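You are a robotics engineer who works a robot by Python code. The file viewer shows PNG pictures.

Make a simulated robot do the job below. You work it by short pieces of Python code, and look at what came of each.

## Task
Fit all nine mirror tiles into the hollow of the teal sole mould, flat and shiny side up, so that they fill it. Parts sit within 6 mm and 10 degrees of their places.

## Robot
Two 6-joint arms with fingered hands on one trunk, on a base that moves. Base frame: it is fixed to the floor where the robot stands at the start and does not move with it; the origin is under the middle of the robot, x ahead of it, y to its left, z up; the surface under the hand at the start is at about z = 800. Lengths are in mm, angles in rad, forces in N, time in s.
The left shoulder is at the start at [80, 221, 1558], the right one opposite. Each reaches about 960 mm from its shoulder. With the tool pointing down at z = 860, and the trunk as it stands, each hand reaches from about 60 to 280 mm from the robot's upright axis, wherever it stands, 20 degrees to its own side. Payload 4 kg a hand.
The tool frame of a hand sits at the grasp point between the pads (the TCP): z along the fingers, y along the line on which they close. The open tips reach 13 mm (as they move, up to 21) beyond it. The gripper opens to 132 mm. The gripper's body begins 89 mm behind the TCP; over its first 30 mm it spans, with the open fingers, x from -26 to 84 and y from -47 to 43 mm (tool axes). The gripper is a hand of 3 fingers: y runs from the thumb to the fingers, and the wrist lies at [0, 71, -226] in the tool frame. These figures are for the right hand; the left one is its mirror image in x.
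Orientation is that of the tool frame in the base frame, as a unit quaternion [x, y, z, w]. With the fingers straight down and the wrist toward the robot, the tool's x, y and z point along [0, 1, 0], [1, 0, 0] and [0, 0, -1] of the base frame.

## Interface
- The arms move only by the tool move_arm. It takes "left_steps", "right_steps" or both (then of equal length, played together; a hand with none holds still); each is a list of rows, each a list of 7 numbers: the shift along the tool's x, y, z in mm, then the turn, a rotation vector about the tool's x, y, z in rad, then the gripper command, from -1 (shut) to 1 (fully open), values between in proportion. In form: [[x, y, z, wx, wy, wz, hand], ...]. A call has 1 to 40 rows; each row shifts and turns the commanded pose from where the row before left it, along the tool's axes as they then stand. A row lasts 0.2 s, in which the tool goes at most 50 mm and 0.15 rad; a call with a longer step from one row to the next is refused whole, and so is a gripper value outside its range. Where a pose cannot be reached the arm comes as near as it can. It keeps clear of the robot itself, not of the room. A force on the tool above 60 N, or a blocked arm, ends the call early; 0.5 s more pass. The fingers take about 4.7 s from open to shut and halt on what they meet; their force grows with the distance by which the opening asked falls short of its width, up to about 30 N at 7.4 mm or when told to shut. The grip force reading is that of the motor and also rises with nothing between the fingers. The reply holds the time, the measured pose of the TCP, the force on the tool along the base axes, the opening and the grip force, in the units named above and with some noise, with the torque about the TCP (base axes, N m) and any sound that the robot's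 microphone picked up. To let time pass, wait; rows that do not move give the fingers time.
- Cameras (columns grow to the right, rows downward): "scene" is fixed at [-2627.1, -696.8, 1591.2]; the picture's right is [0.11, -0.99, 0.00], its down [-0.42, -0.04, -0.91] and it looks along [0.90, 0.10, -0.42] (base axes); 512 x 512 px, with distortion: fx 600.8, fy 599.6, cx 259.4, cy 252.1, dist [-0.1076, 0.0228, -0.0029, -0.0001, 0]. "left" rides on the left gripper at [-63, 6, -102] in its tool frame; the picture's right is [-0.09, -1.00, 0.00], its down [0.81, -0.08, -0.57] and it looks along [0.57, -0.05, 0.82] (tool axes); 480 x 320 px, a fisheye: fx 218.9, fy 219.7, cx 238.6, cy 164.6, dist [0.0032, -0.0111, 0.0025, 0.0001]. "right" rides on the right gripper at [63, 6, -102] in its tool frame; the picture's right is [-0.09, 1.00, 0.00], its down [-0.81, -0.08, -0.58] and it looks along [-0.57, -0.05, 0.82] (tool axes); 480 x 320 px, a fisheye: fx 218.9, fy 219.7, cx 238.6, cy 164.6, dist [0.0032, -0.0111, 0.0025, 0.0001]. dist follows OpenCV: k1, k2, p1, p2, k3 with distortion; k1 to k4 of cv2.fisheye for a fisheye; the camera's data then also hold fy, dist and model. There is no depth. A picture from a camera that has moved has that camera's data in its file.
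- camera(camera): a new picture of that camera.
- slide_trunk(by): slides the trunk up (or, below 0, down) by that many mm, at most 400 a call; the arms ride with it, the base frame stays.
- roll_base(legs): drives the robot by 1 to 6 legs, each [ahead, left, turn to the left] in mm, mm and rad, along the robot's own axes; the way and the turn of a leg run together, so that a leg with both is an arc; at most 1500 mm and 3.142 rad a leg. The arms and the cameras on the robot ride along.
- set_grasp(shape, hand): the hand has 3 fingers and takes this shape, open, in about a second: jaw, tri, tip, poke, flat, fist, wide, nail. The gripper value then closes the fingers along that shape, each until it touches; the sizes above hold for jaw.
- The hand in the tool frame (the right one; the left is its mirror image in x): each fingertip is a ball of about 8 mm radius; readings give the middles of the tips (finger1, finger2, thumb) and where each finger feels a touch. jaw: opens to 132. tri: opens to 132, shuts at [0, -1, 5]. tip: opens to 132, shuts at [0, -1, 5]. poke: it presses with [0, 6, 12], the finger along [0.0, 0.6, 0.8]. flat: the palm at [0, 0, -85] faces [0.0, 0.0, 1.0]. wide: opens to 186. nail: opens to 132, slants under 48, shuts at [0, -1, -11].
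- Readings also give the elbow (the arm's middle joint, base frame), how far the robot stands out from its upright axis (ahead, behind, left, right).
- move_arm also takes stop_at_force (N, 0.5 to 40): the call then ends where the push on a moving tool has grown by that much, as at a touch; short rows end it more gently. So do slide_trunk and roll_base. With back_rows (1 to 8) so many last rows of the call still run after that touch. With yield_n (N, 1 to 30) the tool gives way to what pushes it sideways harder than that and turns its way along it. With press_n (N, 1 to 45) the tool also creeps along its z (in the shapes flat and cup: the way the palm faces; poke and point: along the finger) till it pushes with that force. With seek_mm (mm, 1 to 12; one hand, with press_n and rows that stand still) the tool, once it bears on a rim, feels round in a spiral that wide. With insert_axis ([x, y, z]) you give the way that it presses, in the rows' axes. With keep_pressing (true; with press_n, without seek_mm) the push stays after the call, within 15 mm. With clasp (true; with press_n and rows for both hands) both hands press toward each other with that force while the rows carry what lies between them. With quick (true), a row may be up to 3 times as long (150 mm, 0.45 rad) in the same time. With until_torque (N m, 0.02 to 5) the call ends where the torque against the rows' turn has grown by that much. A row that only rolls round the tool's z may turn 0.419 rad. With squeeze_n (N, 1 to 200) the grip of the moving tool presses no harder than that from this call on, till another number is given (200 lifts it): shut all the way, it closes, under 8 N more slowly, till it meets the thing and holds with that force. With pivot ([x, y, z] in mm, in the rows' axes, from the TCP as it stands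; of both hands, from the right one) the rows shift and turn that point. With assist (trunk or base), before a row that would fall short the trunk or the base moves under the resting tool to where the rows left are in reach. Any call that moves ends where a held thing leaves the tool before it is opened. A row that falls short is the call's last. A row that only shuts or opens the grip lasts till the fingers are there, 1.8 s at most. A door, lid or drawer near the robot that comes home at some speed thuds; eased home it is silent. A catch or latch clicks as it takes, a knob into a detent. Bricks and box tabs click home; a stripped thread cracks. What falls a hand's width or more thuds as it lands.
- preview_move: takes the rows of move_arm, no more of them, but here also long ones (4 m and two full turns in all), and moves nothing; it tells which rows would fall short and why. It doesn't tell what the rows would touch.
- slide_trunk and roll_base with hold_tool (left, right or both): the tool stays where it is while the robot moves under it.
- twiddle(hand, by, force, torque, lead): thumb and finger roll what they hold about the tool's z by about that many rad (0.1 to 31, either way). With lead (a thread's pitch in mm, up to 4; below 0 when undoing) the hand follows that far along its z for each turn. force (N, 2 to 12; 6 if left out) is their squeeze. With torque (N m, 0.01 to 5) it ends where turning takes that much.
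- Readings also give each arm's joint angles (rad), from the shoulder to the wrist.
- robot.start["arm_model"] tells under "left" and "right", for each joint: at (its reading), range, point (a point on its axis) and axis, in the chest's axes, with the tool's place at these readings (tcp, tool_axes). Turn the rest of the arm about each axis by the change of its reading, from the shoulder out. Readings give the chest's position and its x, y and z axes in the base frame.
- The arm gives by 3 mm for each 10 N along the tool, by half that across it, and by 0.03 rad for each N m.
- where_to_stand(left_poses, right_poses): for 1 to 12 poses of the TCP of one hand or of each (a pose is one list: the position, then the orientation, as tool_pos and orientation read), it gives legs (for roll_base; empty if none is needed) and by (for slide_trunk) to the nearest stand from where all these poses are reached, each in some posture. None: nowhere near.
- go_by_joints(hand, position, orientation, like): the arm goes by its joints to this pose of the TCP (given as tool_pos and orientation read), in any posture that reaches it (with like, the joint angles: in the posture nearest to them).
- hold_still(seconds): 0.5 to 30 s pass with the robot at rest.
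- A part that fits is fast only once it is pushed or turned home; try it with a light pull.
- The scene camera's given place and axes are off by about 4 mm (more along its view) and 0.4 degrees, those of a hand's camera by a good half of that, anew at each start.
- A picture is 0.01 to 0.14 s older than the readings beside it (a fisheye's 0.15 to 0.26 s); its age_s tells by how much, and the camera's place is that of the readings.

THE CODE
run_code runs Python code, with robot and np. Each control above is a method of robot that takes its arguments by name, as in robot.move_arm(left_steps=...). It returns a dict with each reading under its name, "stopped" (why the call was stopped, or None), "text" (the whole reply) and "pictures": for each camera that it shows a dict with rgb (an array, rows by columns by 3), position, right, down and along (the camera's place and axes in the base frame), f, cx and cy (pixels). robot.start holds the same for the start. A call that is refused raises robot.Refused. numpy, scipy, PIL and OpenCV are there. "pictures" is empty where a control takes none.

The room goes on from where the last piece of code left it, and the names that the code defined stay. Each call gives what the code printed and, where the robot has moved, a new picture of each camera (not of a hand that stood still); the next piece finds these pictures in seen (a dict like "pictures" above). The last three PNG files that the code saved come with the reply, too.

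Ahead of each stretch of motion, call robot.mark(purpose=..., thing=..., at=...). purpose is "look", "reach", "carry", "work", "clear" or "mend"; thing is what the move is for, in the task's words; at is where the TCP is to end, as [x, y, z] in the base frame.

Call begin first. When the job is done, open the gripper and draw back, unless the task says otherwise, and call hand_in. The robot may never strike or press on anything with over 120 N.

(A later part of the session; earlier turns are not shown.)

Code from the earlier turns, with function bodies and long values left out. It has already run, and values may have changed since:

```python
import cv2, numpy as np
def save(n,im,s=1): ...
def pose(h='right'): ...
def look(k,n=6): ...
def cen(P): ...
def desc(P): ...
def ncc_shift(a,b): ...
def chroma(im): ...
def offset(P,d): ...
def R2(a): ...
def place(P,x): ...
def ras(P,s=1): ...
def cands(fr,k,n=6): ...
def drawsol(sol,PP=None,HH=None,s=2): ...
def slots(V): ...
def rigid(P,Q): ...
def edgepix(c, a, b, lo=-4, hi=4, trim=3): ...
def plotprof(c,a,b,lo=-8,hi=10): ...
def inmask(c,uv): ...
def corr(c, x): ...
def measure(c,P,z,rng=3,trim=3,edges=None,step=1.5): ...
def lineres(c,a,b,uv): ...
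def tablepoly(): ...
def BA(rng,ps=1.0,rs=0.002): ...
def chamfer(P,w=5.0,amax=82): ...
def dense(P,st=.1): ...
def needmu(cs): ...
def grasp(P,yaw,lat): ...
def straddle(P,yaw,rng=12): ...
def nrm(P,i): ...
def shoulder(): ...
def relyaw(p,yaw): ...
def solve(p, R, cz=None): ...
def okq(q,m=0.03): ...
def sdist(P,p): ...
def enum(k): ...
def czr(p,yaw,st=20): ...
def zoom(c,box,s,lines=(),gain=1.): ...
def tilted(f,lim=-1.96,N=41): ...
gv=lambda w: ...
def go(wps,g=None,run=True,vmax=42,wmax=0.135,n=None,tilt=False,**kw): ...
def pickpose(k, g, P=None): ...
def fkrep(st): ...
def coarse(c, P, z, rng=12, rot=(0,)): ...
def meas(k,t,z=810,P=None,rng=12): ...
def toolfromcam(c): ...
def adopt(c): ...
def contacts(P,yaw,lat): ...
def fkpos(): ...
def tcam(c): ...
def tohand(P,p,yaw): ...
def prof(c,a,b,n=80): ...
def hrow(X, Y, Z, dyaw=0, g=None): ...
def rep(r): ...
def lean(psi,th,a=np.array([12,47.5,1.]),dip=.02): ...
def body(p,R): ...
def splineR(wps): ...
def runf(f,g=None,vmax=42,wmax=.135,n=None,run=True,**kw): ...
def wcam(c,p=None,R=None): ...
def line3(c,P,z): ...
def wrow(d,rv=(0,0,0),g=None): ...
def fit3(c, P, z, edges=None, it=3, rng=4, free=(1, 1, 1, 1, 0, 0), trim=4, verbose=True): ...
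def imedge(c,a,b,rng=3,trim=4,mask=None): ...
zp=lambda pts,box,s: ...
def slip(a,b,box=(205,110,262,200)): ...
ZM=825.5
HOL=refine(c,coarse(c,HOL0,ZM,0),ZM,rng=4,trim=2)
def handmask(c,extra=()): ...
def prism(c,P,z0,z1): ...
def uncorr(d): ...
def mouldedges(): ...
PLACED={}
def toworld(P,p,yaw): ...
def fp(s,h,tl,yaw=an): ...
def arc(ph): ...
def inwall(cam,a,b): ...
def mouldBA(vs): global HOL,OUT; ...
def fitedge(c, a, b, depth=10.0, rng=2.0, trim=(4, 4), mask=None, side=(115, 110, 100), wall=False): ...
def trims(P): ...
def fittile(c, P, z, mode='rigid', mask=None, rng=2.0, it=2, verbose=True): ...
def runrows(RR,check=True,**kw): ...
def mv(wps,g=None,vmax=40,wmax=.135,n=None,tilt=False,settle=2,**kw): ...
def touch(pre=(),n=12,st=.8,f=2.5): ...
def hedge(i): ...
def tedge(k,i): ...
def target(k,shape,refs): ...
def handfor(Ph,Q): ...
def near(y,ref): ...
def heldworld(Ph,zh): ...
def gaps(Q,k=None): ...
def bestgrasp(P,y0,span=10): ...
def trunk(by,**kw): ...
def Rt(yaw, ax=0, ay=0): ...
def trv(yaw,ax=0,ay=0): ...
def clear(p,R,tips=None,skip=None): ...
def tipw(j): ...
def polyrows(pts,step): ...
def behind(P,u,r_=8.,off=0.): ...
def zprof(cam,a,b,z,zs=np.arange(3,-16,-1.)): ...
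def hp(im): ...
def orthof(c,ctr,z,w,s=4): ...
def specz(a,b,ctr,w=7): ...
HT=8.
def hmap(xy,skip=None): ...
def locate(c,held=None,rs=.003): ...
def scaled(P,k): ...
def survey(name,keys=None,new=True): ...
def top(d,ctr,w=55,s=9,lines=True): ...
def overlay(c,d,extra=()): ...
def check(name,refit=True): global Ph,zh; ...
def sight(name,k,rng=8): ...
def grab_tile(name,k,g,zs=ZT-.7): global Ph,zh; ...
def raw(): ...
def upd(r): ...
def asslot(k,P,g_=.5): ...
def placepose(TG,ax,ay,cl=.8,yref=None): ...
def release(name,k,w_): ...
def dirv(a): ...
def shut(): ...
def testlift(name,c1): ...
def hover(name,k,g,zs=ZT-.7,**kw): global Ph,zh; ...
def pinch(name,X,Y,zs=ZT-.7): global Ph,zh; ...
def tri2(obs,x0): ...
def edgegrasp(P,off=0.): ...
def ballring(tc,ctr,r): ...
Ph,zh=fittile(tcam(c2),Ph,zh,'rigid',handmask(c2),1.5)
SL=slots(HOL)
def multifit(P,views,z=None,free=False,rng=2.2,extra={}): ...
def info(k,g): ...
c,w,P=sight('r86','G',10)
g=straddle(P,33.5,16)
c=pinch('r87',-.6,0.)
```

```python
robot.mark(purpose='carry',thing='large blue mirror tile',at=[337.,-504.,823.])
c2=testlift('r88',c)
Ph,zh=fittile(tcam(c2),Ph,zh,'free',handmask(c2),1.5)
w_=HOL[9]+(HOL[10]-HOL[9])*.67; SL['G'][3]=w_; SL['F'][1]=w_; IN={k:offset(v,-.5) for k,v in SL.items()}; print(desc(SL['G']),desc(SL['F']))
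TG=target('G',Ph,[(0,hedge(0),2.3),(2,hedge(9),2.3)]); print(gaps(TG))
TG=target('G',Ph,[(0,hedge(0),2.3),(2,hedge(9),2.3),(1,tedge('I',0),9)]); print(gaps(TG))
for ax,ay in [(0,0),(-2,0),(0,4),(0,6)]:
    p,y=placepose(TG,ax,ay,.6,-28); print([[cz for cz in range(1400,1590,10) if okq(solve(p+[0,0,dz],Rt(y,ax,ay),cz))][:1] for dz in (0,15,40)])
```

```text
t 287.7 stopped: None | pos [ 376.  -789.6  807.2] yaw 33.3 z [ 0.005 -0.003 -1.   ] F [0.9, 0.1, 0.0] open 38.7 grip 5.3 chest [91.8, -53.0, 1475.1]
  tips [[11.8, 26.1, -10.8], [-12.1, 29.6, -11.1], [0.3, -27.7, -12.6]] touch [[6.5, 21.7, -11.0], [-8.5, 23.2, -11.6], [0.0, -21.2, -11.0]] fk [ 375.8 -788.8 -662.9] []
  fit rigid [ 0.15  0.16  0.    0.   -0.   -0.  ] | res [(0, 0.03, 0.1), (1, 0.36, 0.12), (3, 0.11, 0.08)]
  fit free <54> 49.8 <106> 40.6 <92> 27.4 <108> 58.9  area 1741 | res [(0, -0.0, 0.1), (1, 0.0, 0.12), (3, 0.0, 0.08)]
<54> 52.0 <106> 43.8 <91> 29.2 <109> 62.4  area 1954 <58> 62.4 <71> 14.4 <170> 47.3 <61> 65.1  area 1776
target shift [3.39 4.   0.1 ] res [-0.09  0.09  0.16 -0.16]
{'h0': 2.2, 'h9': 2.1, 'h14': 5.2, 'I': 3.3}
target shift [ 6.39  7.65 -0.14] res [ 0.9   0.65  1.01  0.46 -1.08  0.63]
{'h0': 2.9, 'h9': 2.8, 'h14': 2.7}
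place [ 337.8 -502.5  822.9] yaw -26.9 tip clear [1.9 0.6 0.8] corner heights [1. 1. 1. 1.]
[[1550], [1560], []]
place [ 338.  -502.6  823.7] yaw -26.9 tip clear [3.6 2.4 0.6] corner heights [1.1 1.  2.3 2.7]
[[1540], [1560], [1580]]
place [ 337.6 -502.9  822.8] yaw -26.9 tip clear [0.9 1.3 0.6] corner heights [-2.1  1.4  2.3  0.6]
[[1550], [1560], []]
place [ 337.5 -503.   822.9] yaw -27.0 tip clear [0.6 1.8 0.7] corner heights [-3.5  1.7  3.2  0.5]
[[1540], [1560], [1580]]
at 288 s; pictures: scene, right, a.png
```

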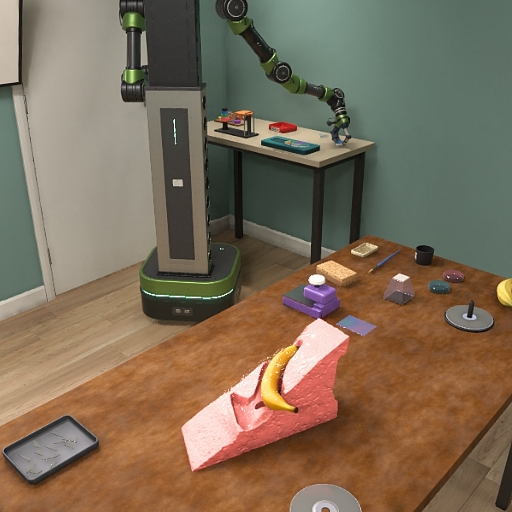

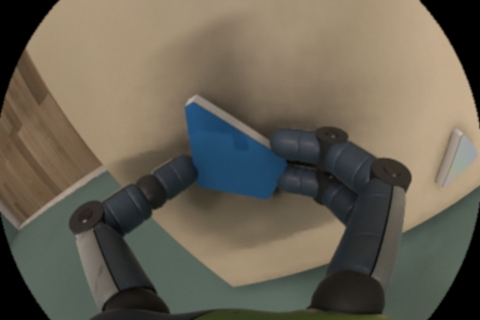

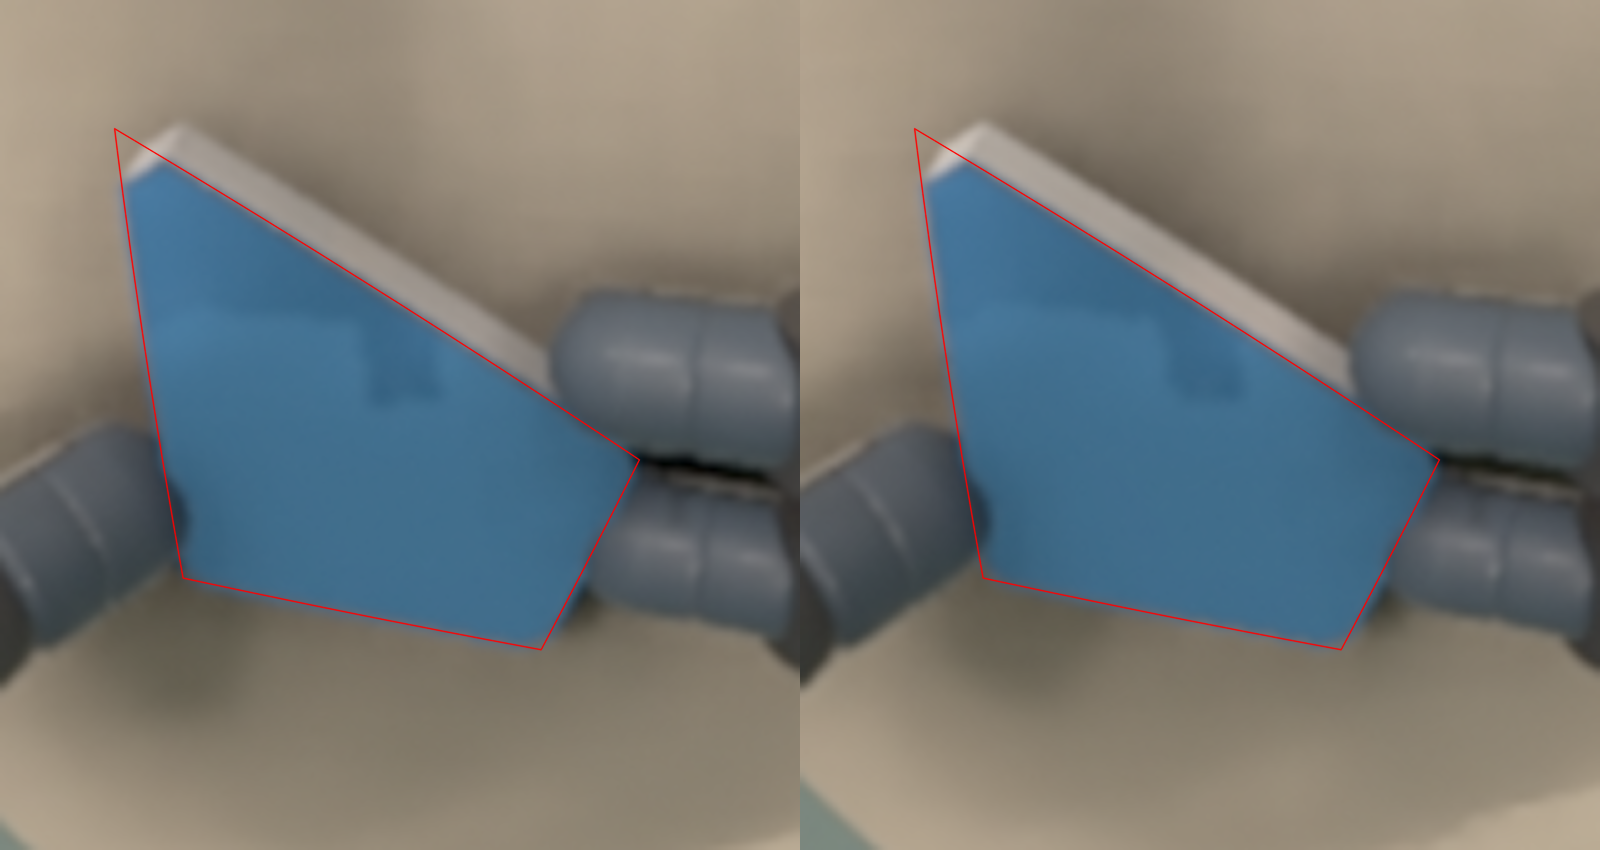

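```python
TG=target('G',Ph,[(0,hedge(0),2.3),(2,hedge(9),3.1),(1,tedge('I',0),7)]); print(gaps(TG))
AX,AY=0,3; p,y=placepose(TG,AX,AY,.6,-28)
robot.mark(purpose='carry',thing='large blue mirror tile',at=p.round(1).tolist())
trunk(98)
mv([((p[0]+4,p[1]-25,p[2]+45),y+5,trv(y,AX,AY)),((p[0],p[1],p[2]+16),y,trv(y,AX,AY))],tilt=True)
c,tc,d,e,th=check('r89',False)
```

```text
target shift [ 4.96  6.59 -0.34] res [ 0.45 -0.16  0.51 -0.23 -0.75  0.66]
{'h0': 2.1, 'h9': 2.9, 'h14': 2.5, 'I': 6.4}
place [ 336.2 -503.8  822.7] yaw -27.4 tip clear [1.1 1.1 0.6] corner heights [-1.4  1.2  2.   0.6]
t 289.4 stopped: None | pos [ 375.7 -789.6  905. ] yaw 33.3 z [ 0.005 -0.003 -1.   ] F [-0.6, 0.0, -0.3] open 38.7 grip 4.6 chest [90.5, -53.3, 1572.2]
  tips [[11.8, 26.1, -10.8], [-12.1, 29.6, -11.1], [0.3, -27.7, -12.6]] touch [[5.9, 22.5, -10.6], [-9.3, 23.0, -9.8], [-1.2, -21.4, -11.8]] fk [ 375.5 -788.  -664.7] []
tilt max 0.04 ends 0.0 0.0
t 292.7 stopped: None | pos [ 334.8 -505.   841.8] yaw -27.2 z [-0.029 -0.048 -0.998] F [0.3, 0.8, 0.4] open 38.7 grip 5.6 chest [90.0, -51.6, 1572.9]
  tips [[11.8, 26.1, -10.8], [-12.1, 29.6, -11.1], [0.3, -27.7, -12.6]] touch [[7.4, 22.1, -11.2], [-8.5, 22.5, -11.6], [-0.2, -20.5, -11.7]] fk [ 336.2 -504.5 -729.1] []
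located: edges 7 med 0.07 tool [ 334.05 -505.    842.23] yaw -27.03 [-0.0318 -0.0515 -0.9982] vs reading [-0.7  0.   0.4]
  to target [2.13 1.13] turn -0.34 bottom over rim [17.9 20.9 21.5 20. ] {'h0': 1.0, 'h9': 3.5, 'h14': 2.9, 'I': 4.1} tip clear [21.3 20.5 20.2]
at 293 s; pictures: scene, right, left, a.png
```

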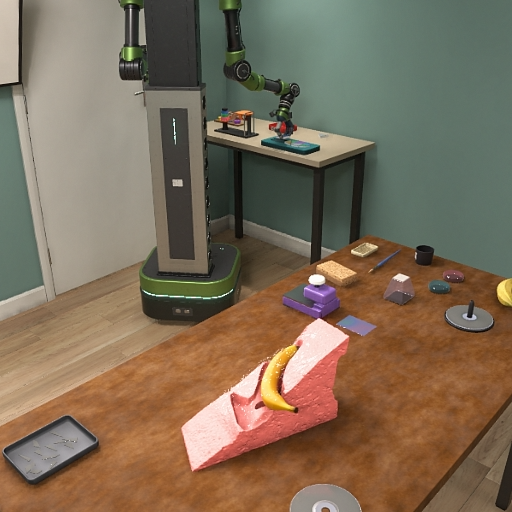

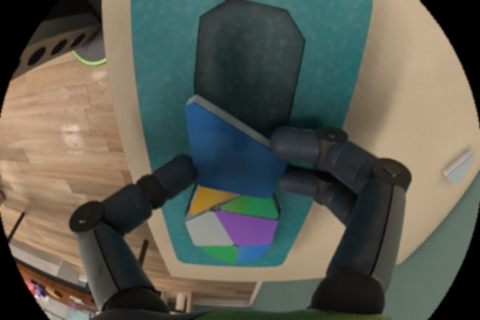

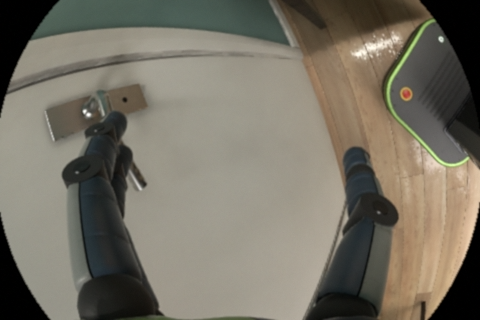

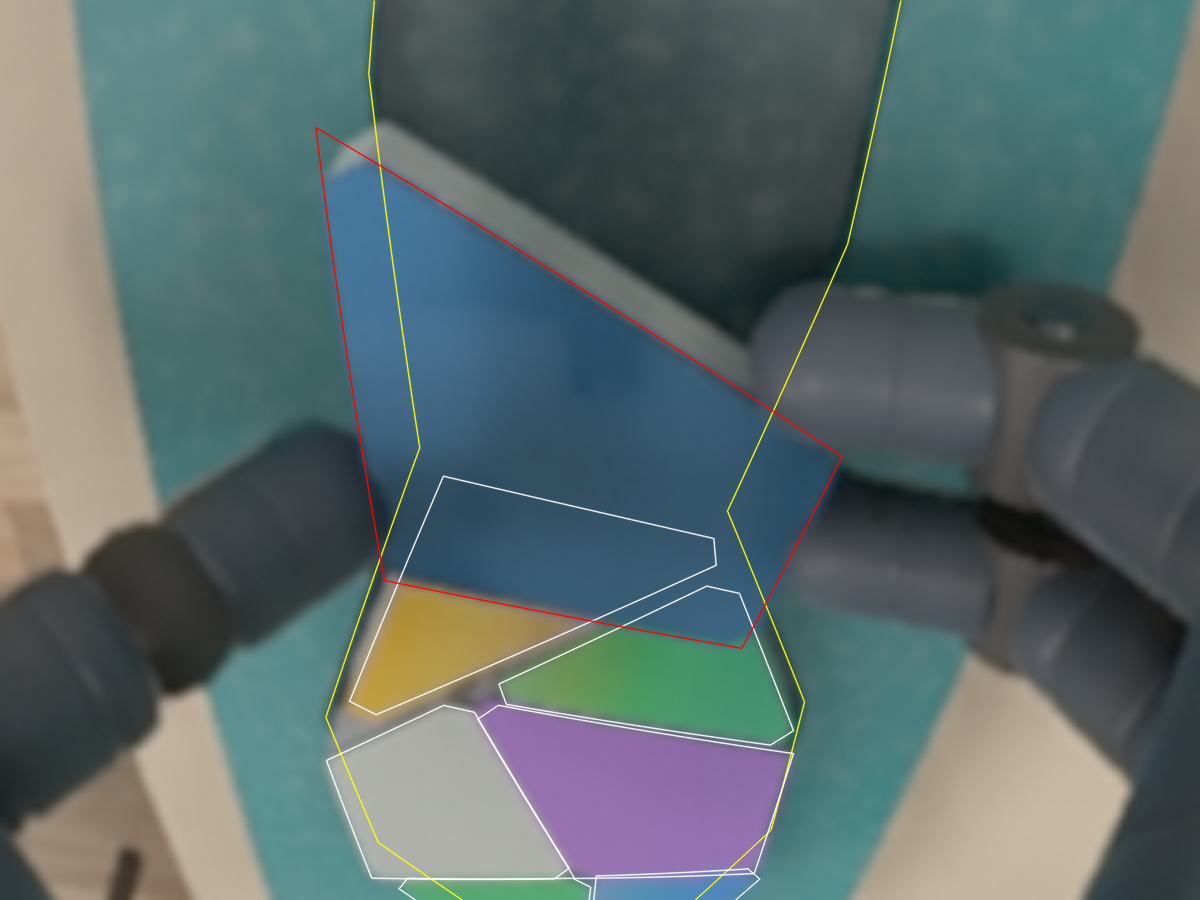

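```python
mv([((p[0]-.6,p[1]-.3,p[2]+7),y,trv(y,AX,AY)),((p[0]-.6,p[1]-.3,p[2]),y,trv(y,AX,AY))],vmax=3.5,stop_at_force=3)
c,tc,d,e,th=check('r90',False)
```

```text
t 294.9 stopped: stopped in row 8 (right hand): the force on the tool changed by as much as was asked; the commanded pose now lies on the row's line, as far along as the tool got | pos [ 336.8 -503.8  823.7] yaw -27.3 z [-0.021 -0.046 -0.999] F [0.0, 0.3, 0.9] open 38.7 grip 5.2 chest [90.2, -51.8, 1572.8]
  tips [[11.8, 26.1, -10.8], [-12.1, 29.6, -11.1], [0.3, -27.7, -12.6]] touch [[6.0, 21.8, -11.0], [-9.2, 23.1, -10.7], [0.5, -20.7, -12.3]] fk [ 336.7 -502.7 -747.2] []
located: edges 7 med 0.06 tool [ 335.31 -504.77  823.43] yaw -26.96 [-0.0247 -0.0492 -0.9985] vs reading [-1.5 -1.  -0.3]
  to target [0.92 0.91] turn -0.40 bottom over rim [-0.8  1.9  2.7  1.3] {'h0': 1.9, 'h9': 2.9, 'h14': 2.9, 'I': 5.1} tip clear [1.8 1.8 1.3]
at 295 s; pictures: scene, right, a.png
```

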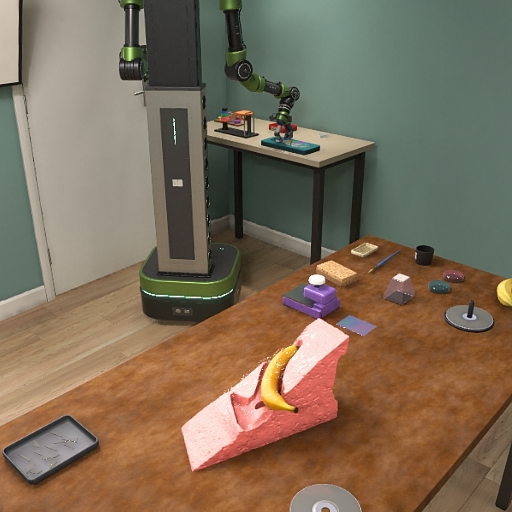

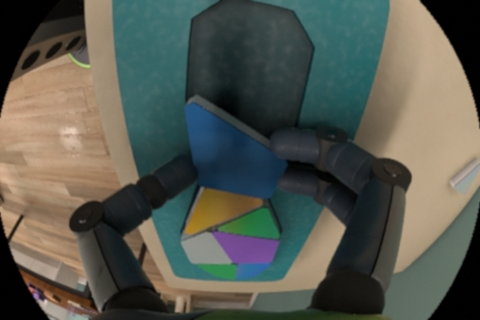

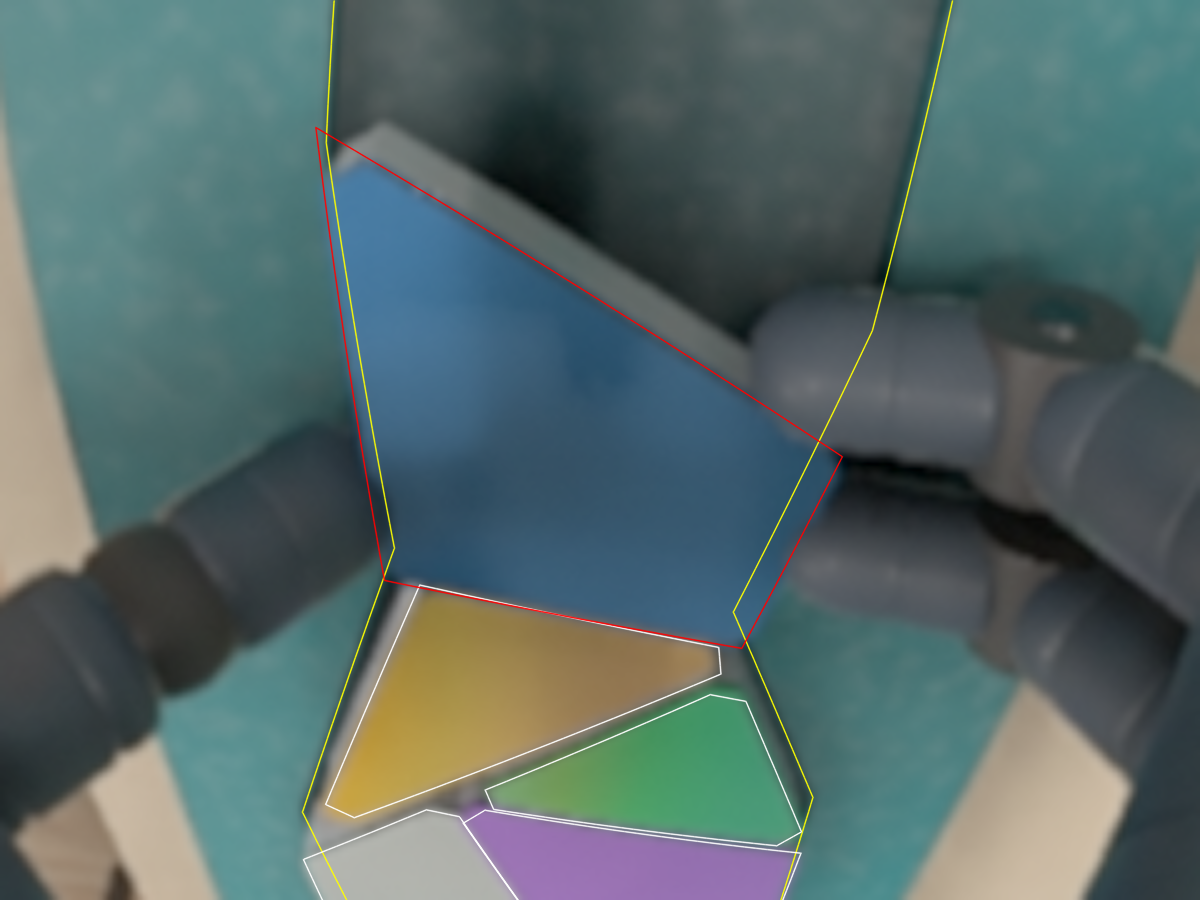

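```python
robot.mark(purpose='clear',thing='large blue mirror tile',at=pose()[0].round(1).tolist())
c,d=release('r91','G',46); print(cen(PLACED['G'])-cen(SL['G']),np.degrees(rigid(SL['G'],PLACED['G'])[0]),[tipw(j).round(1) for j in range(3)],cen(PLACED['G']),PLACED['G'].round(1))
```

```text
t 296.2 stopped: None | pos [ 336.4 -504.2  823.7] yaw -27.3 z [-0.021 -0.046 -0.999] F [0.0, 0.2, 1.2] open 45.6 grip 0.1 chest [90.0, -51.5, 1572.9]
  tips [[11.3, 29.3, -10.4], [-11.9, 30.9, -9.5], [0.2, -31.7, -12.6]] touch [None, None, [5.3, -31.7, -1.3]] fk [ 336.1 -502.8 -747.8] []
located: edges 7 med 0.06 tool [ 334.94 -505.23  823.45] yaw -26.98 [-0.025  -0.0495 -0.9985] vs reading [-1.5 -1.  -0.3]
  fit rigid [-0.36  0.5  -0.72  0.   -0.   -0.  ] | res [(0, 0.05, 0.11), (1, 0.82, 0.13), (3, 0.23, 0.1)]
{'h0': 2.1, 'h9': 2.3, 'h14': 4.3, 'I': 4.0} [-1.4 -2. ] tip clear [0.7 0.2 1.3]
[3.62916241 4.53885003] -0.43884304030194665 [array([ 366.4, -508. ,  833.2]), array([ 357.3, -529.4,  833.6]), array([ 307.1, -490. ,  836. ])] [ 336.97318796 -499.98613824] [[ 337.8 -460. ]
 [ 312.  -502.6]
 [ 339.8 -532.2]
 [ 360.5 -514.3]]
at 296 s; pictures: scene, right, a.png
```

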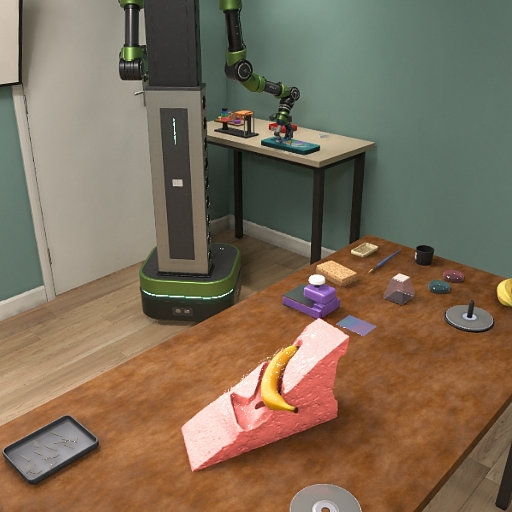

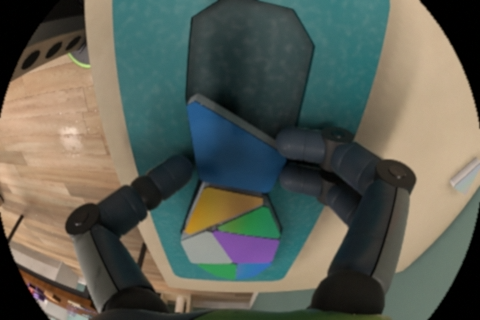

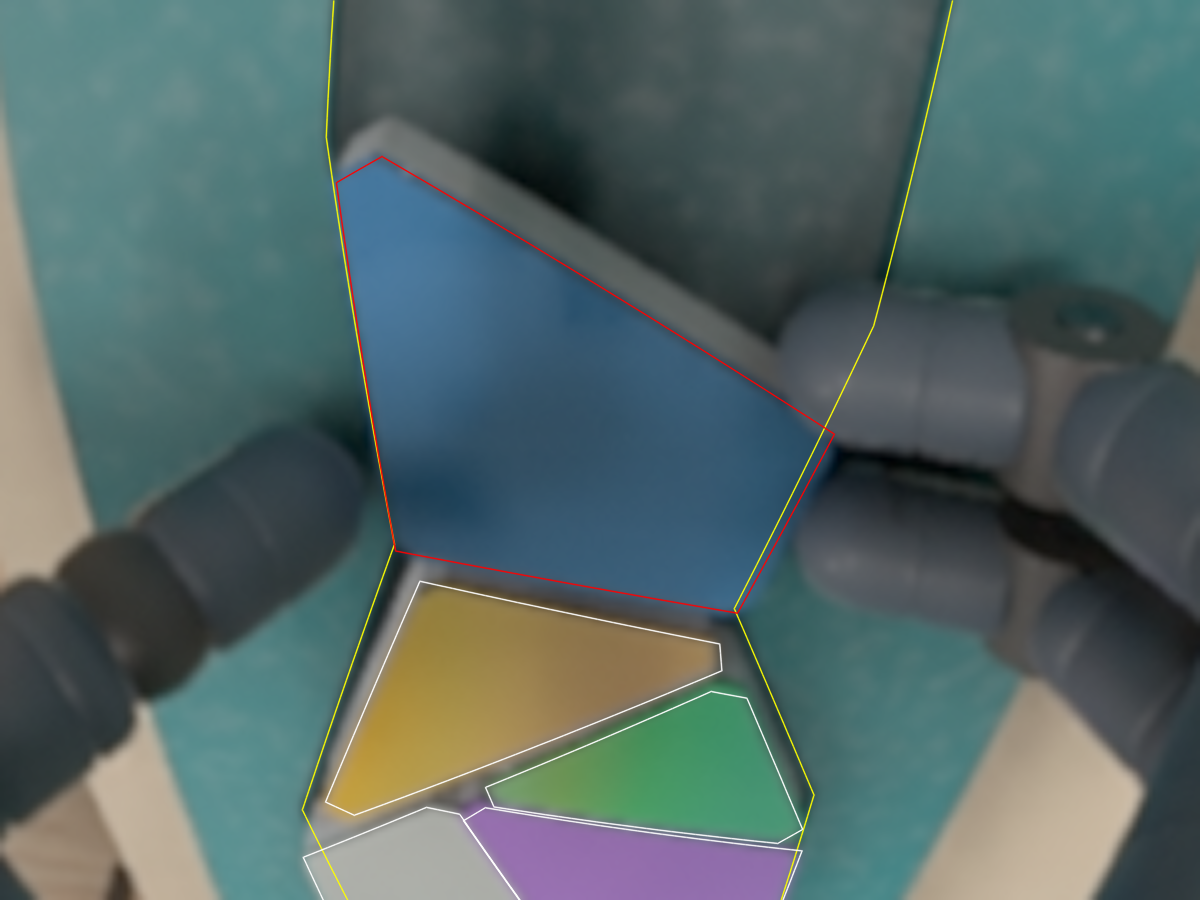

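```python
u=dirv(229); p=pose()[0]
robot.mark(purpose='work',thing='large blue mirror tile',at=(p+np.r_[u*9,.5]).round(1).tolist())
runrows([wrow(np.r_[u*1,.35],g=gv(41))]*2+[wrow(np.r_[u*1.1,0],g=gv(41))]*6+[wrow([0,0,0],g=gv(41))]*2,stop_at_force=3)
c=look('r92'); PLACED['G']=PLACED['G']+u*5.5; PLACED['I']=PLACED['I']+u*2; d=locate(c); m=handmask(c)
def refit(keys,rng=2.5,rot=(-3,-1.5,0,1.5,3)):
    for k in keys:
        PLACED[k],_=fittile(d,coarse(d,PLACED[k],ZM+HT,rng,rot) if rng else PLACED[k],ZM+HT,'rigid',m,1.5,3)
    for k in keys: print(k,gaps(PLACED[k],k),'off slot',(cen(PLACED[k])-cen(SL[k])).round(1),'%.1f deg'%np.degrees(rigid(SL[k],PLACED[k])[0]))
refit('GID',0); overlay(c,d)
```

```text
t 298.6 stopped: None | pos [ 330.5 -510.6  824.2] yaw -27.3 z [-0.019 -0.046 -0.999] F [0.8, 0.3, 0.5] open 40.9 grip 0.1 chest [90.0, -51.3, 1572.9]
  tips [[11.3, 29.3, -10.4], [-12.3, 28.9, -10.6], [-0.3, -29.8, -12.0]] touch [[7.1, 24.1, -5.9], None, None] fk [ 332.  -509.6 -745.4] []
located: edges 7 med 0.09 tool [ 330.29 -511.02  825.48] yaw -27.07 [-0.0227 -0.0499 -0.9985] vs reading [-0.2 -0.4  1.3]
  fit rigid [-0.03  1.62 -1.74 -0.   -0.    0.  ] | res [(0, 0.0, 0.14), (1, -0.0, 0.17)]
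  fit rigid [ 1.12  1.51  0.11  0.   -0.   -0.  ] | res [(0, 0.06, 0.09), (1, 0.19, 0.12), (2, 0.8, 0.14)]
  fit rigid [-0.04  0.28 -0.1  -0.    0.   -0.  ] | res [(0, 0.01, 0.16), (2, 0.0, 0.13)]
G {'h0': -0.7, 'h9': 2.4, 'I': -0.5} off slot [-0.  2.] -4.4 deg
I {'h0': 3.6, 'h1': 2.0, 'h8': 2.8, 'h9': 3.1, 'C': 3.7, 'D': 2.7, 'G': -0.5} off slot [4.6 0.3] -2.2 deg
D {'h8': 1.6, 'C': 5.5, 'H': 0.8, 'I': 2.7} off slot [-1.7 -2.5] -1.2 deg
at 299 s; pictures: scene, right, a.png
```

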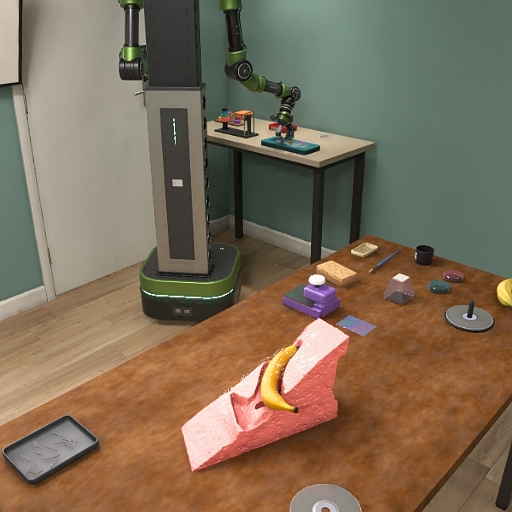

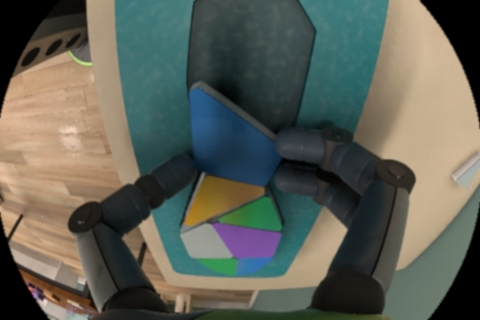

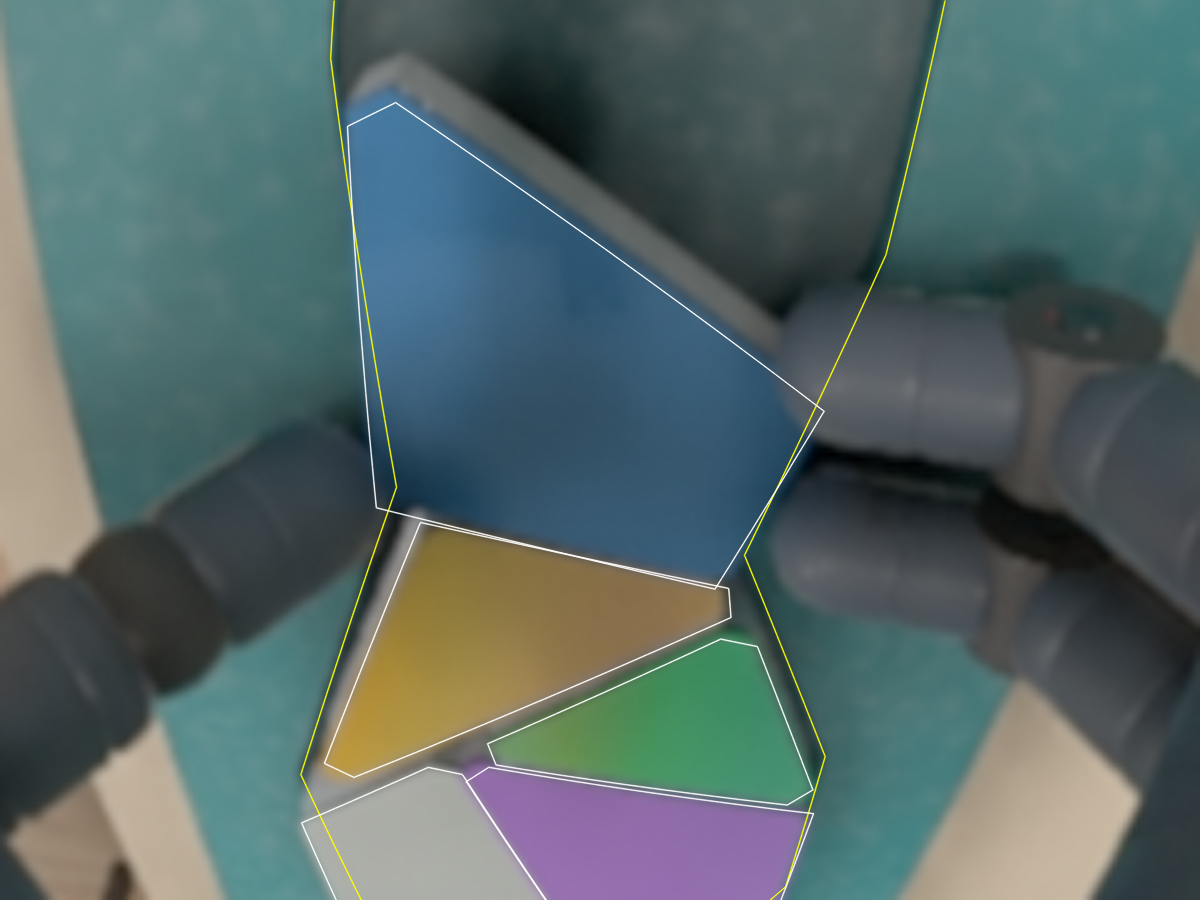

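```python
PLACED['G']=PLACED['G']+[.9,1.]; refit('G',0)
st=behind(PLACED['G'],dirv(205),8,-6)-dirv(230)*3.5; t1=tipw(1); dxy=st-t1[:2]; p,R=pose(); print(st,dxy,clear(p+np.r_[dxy,-.8],R),[clear(p+np.r_[dxy*a+[2,0],8],R).round(1) for a in (.1,.3,.5,.7,.9)])
robot.mark(purpose='work',thing='large blue mirror tile',at=(p+np.r_[dxy+dirv(230)*8,-.8]).round(1).tolist())
runrows(polyrows([np.r_[1.5,1.5,4],np.r_[dxy*.1+[2,0],8.5],np.r_[dxy*.8+[2,0],8.5],np.r_[dxy*.97+[1,0],4],np.r_[dxy,-.8]],[5,6,12,9,2.5])+[wrow([0,0,0])]*2)
c=look('r93'); d=locate(c); m=handmask(c); refit('GID',0); overlay(c,d); print(sdist(PLACED['G'],tipw(1)[:2]),clear(*pose()))
```

```text
fit rigid [-0.15  0.13 -0.17  0.   -0.   -0.  ] | res [(0, 0.08, 0.16), (1, 1.43, 0.17), (3, 0.14, 0.1)]
G {'h0': -0.8, 'h9': 2.7, 'I': 0.6} off slot [0.7 3.1] -4.8 deg
[ 356.61519615 -482.87469266] [ 5.93848544 51.69892038] [5.11816138 6.60871477 1.90279567] [array([10.8, 11.4, 10.7]), array([13.9,  3.7, 10.7]), array([13.9,  3.7, 10.7]), array([13.9,  5.9, 10.7]), array([13.9, 15.4, 10.7])]
t 301.2 stopped: None | pos [ 337.4 -458.2  823.6] yaw -27.6 z [-0.017 -0.038 -0.999] F [0.5, -0.3, 0.2] open 40.2 grip 0.2 chest [89.9, -51.3, 1572.9]
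  tips [[12.1, 28.4, -10.6], [-12.3, 28.9, -10.6], [-0.3, -29.8, -12.0]] touch None fk [ 336.9 -457.5 -746.5] []
located: edges 8 med 0.11 tool [ 335.77 -460.63  825.49] yaw -27.38 [-0.0201 -0.0406 -0.999 ] vs reading [-1.6 -2.4  1.9]
  fit rigid [ 0.14 -1.41 -0.22  0.   -0.   -0.  ] | res [(0, 0.72, 0.18), (1, 0.58, 0.14), (2, 0.07, 0.11), (3, 0.13, 0.12)]
  fit rigid [ 0.04 -0.19  0.33  0.   -0.   -0.  ] | res [(0, 0.03, 0.09), (1, 0.04, 0.12), (2, 0.21, 0.15)]
  fit rigid [ 1.39  2.01 -0.36  0.   -0.   -0.  ] | res [(0, 0.11, 0.13), (1, 0.35, 0.13), (2, 1.26, 0.15)]
G {'h0': -0.0, 'h9': 1.5, 'D': 6.4, 'I': -0.7} off slot [0.9 1.7] -5.3 deg
I {'h0': 3.4, 'h1': 2.6, 'h8': 2.9, 'h9': 3.2, 'C': 3.2, 'H': 7.8, 'D': 1.1, 'G': -0.6} off slot [4.6 0.1] -1.4 deg
D {'h8': 0.4, 'C': 7.2, 'H': 3.5, 'I': 1.1, 'G': 6.4} off slot [-0.3 -0.5] -2.0 deg
10.163507408058676 [6.15650215 7.26321132 2.77009776]
at 301 s; pictures: scene, right, a.png
```

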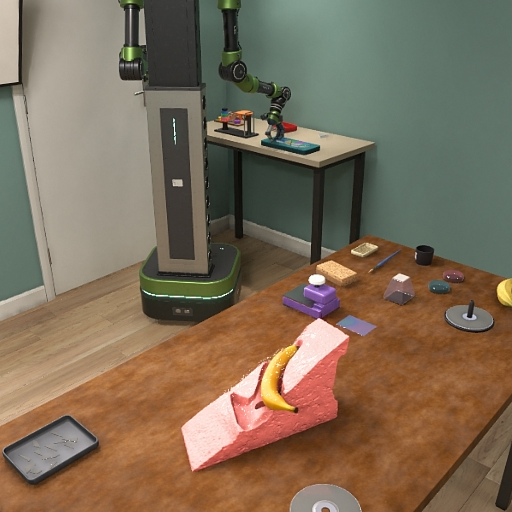

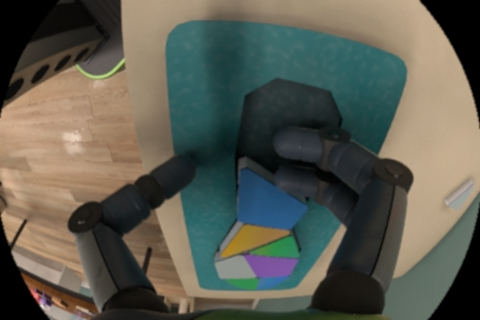

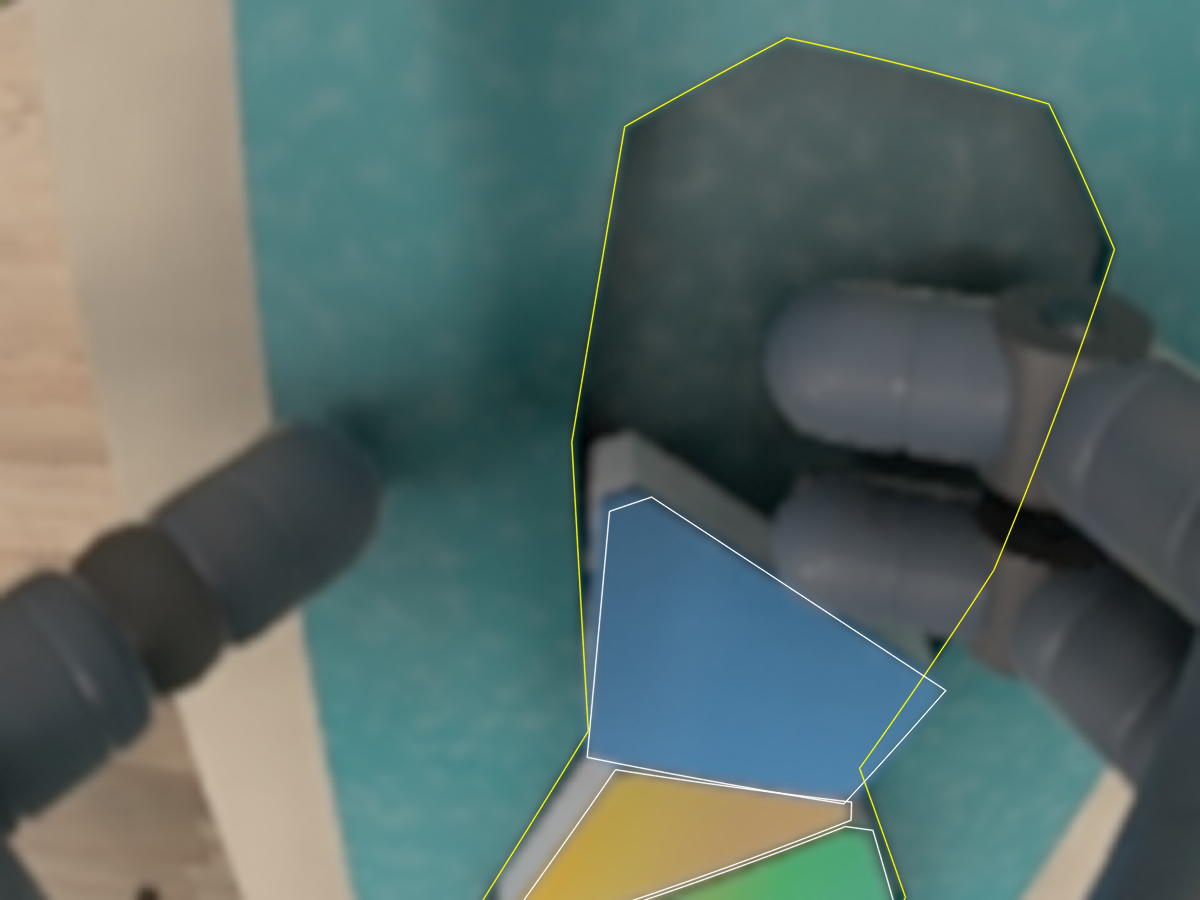

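```python
PLACED['D']=PLACED['D']-[1.,1.4]
u=dirv(222)
runrows([wrow(np.r_[u*1.2,-.6])]*2+[wrow(np.r_[u*.75,0])]*6+[wrow([0,0,0])]*2,stop_at_force=2.2)
Gc=cen(PLACED['G']); PLACED['G']=(PLACED['G']-Gc)@R2(np.radians(4)).T+Gc+u*2.5; PLACED['I']=PLACED['I']+u*1.5
c=look('r94'); d=locate(c); m=handmask(c); refit('GI',2); overlay(c,d); print(sdist(PLACED['G'],tipw(1)[:2]),clear(*pose()))
save('b.png',top(d,(320,-520),75,7))
```

```text
t 303.4 stopped: None | pos [ 331.9 -462.8  824.9] yaw -27.5 z [-0.018 -0.039 -0.999] F [0.3, 0.7, -0.3] open 40.2 grip 0.1 chest [89.9, -51.2, 1572.9]
  tips [[12.1, 28.4, -10.6], [-12.3, 28.9, -10.6], [-0.3, -29.8, -12.0]] touch [None, [-15.7, 24.2, -3.9], None] fk [ 331.4 -461.5 -746.2] []
located: edges 9 med 0.07 tool [ 330.56 -464.31  825.25] yaw -27.36 [-0.0215 -0.0405 -0.9989] vs reading [-1.3 -1.5  0.4]
  fit rigid [ 0.19 -0.29  0.07  0.   -0.   -0.  ] | res [(0, 1.22, 0.19), (1, 0.13, 0.12), (2, 0.17, 0.11), (3, 0.11, 0.12)]
  fit rigid [-0.95  0.36  1.24  0.   -0.   -0.  ] | res [(0, 0.02, 0.08), (1, 0.04, 0.11), (2, 0.25, 0.15)]
G {'h0': 0.3, 'h9': 1.9, 'I': -0.1} off slot [0.2 1.3] -2.7 deg
I {'h0': 3.5, 'h1': 2.6, 'h8': 2.7, 'h9': 3.1, 'C': 3.1, 'H': 7.7, 'D': 2.2, 'G': -0.1} off slot [ 4.6 -0. ] -1.6 deg
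5.283280214410012 [ 5.87391943 -3.36559277  2.5675062 ]
at 303 s; pictures: scene, right, a.png, b.png
```

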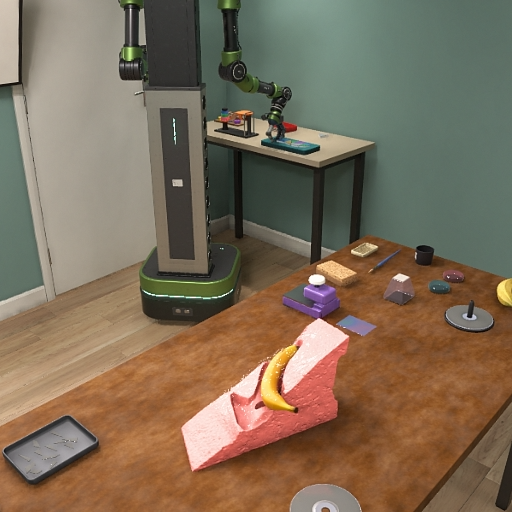

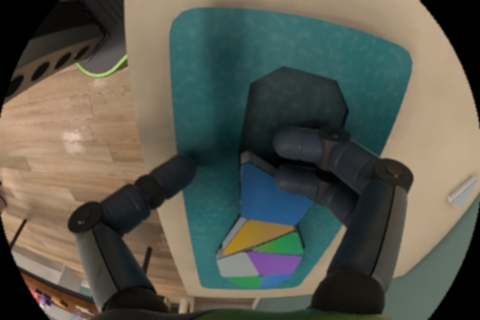

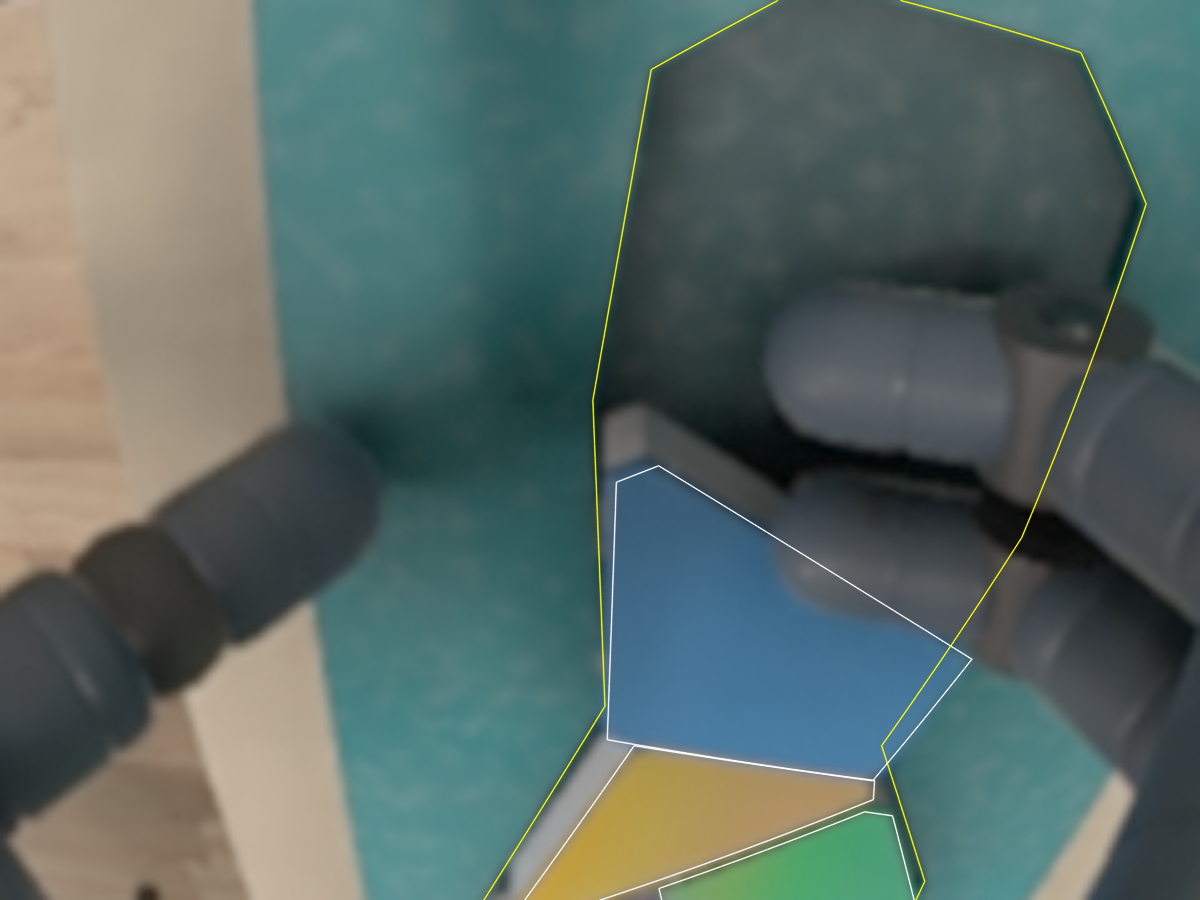

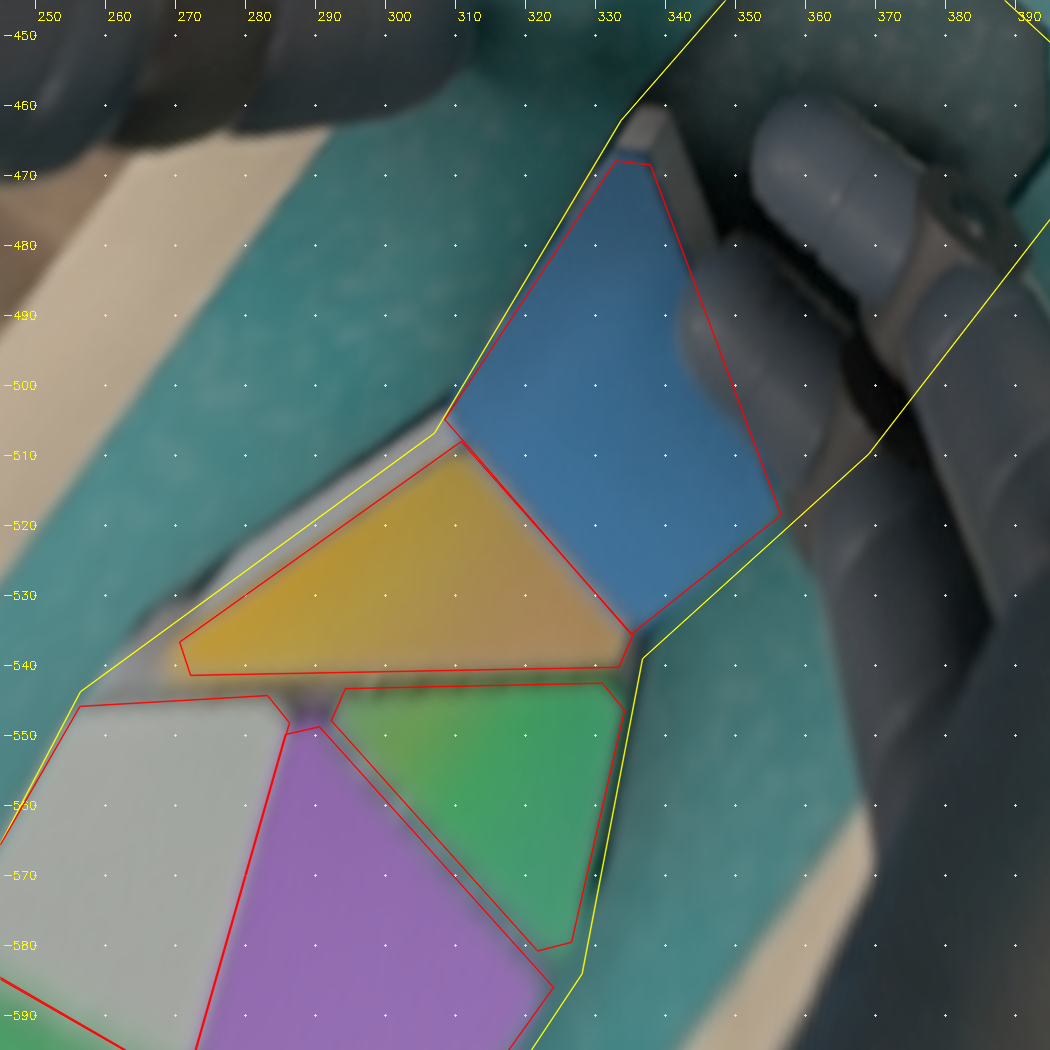

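```python
u=dirv(228)
runrows([wrow(np.r_[u*.5,-.7])]*2+[wrow(np.r_[u*.65,0])]*4+[wrow([0,0,0])]*2,stop_at_force=2.2)
PLACED['G']=PLACED['G']+u*2.5; PLACED['I']=PLACED['I']+u*2.5
c=look('r95'); d=locate(c); m=handmask(c); refit('GI',2); print(sdist(PLACED['G'],tipw(1)[:2]),clear(*pose()))
save('b.png',top(d,(320,-520),75,7))
```

```text
t 304.6 stopped: stopped in row 4 (right hand): the force on the tool changed by as much as was asked; the commanded pose now lies on the row's line, as far along as the tool got | pos [ 331.8 -463.7  824. ] yaw -27.5 z [-0.018 -0.039 -0.999] F [1.1, 0.8, 1.8] open 40.5 grip 0.1 chest [89.8, -51.2, 1572.8]
  tips [[12.1, 28.4, -10.6], [-12.3, 28.9, -10.6], [-0.3, -29.8, -12.0]] touch [None, [-16.2, 23.8, -8.2], [5.3, -29.5, -1.5]] fk [ 331.2 -463.  -747.8] []
located: edges 9 med 0.08 tool [ 330.26 -465.    823.71] yaw -27.34 [-0.0227 -0.0403 -0.9989] vs reading [-1.5 -1.3 -0.3]
  fit rigid [ 0.31 -0.08  0.34  0.   -0.   -0.  ] | res [(0, 1.42, 0.16), (1, 0.13, 0.12), (2, 0.17, 0.09), (3, 0.14, 0.12)]
  fit rigid [-0.16  0.94  0.25  0.   -0.   -0.  ] | res [(0, 0.01, 0.08), (1, 0.02, 0.11), (2, 0.13, 0.16)]
G {'h0': 0.4, 'h9': 1.9, 'D': 7.8, 'I': -0.0} off slot [-0.2  0.8] -1.9 deg
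I {'h0': 3.6, 'h1': 3.1, 'h8': 3.0, 'h9': 3.2, 'C': 2.5, 'H': 7.1, 'D': 1.8, 'G': -0.1} off slot [ 4.2 -0.5] -1.0 deg
5.3818346137767135 [ 4.29217004 -4.93993499  1.06071306]
at 305 s; pictures: scene, b.png
```

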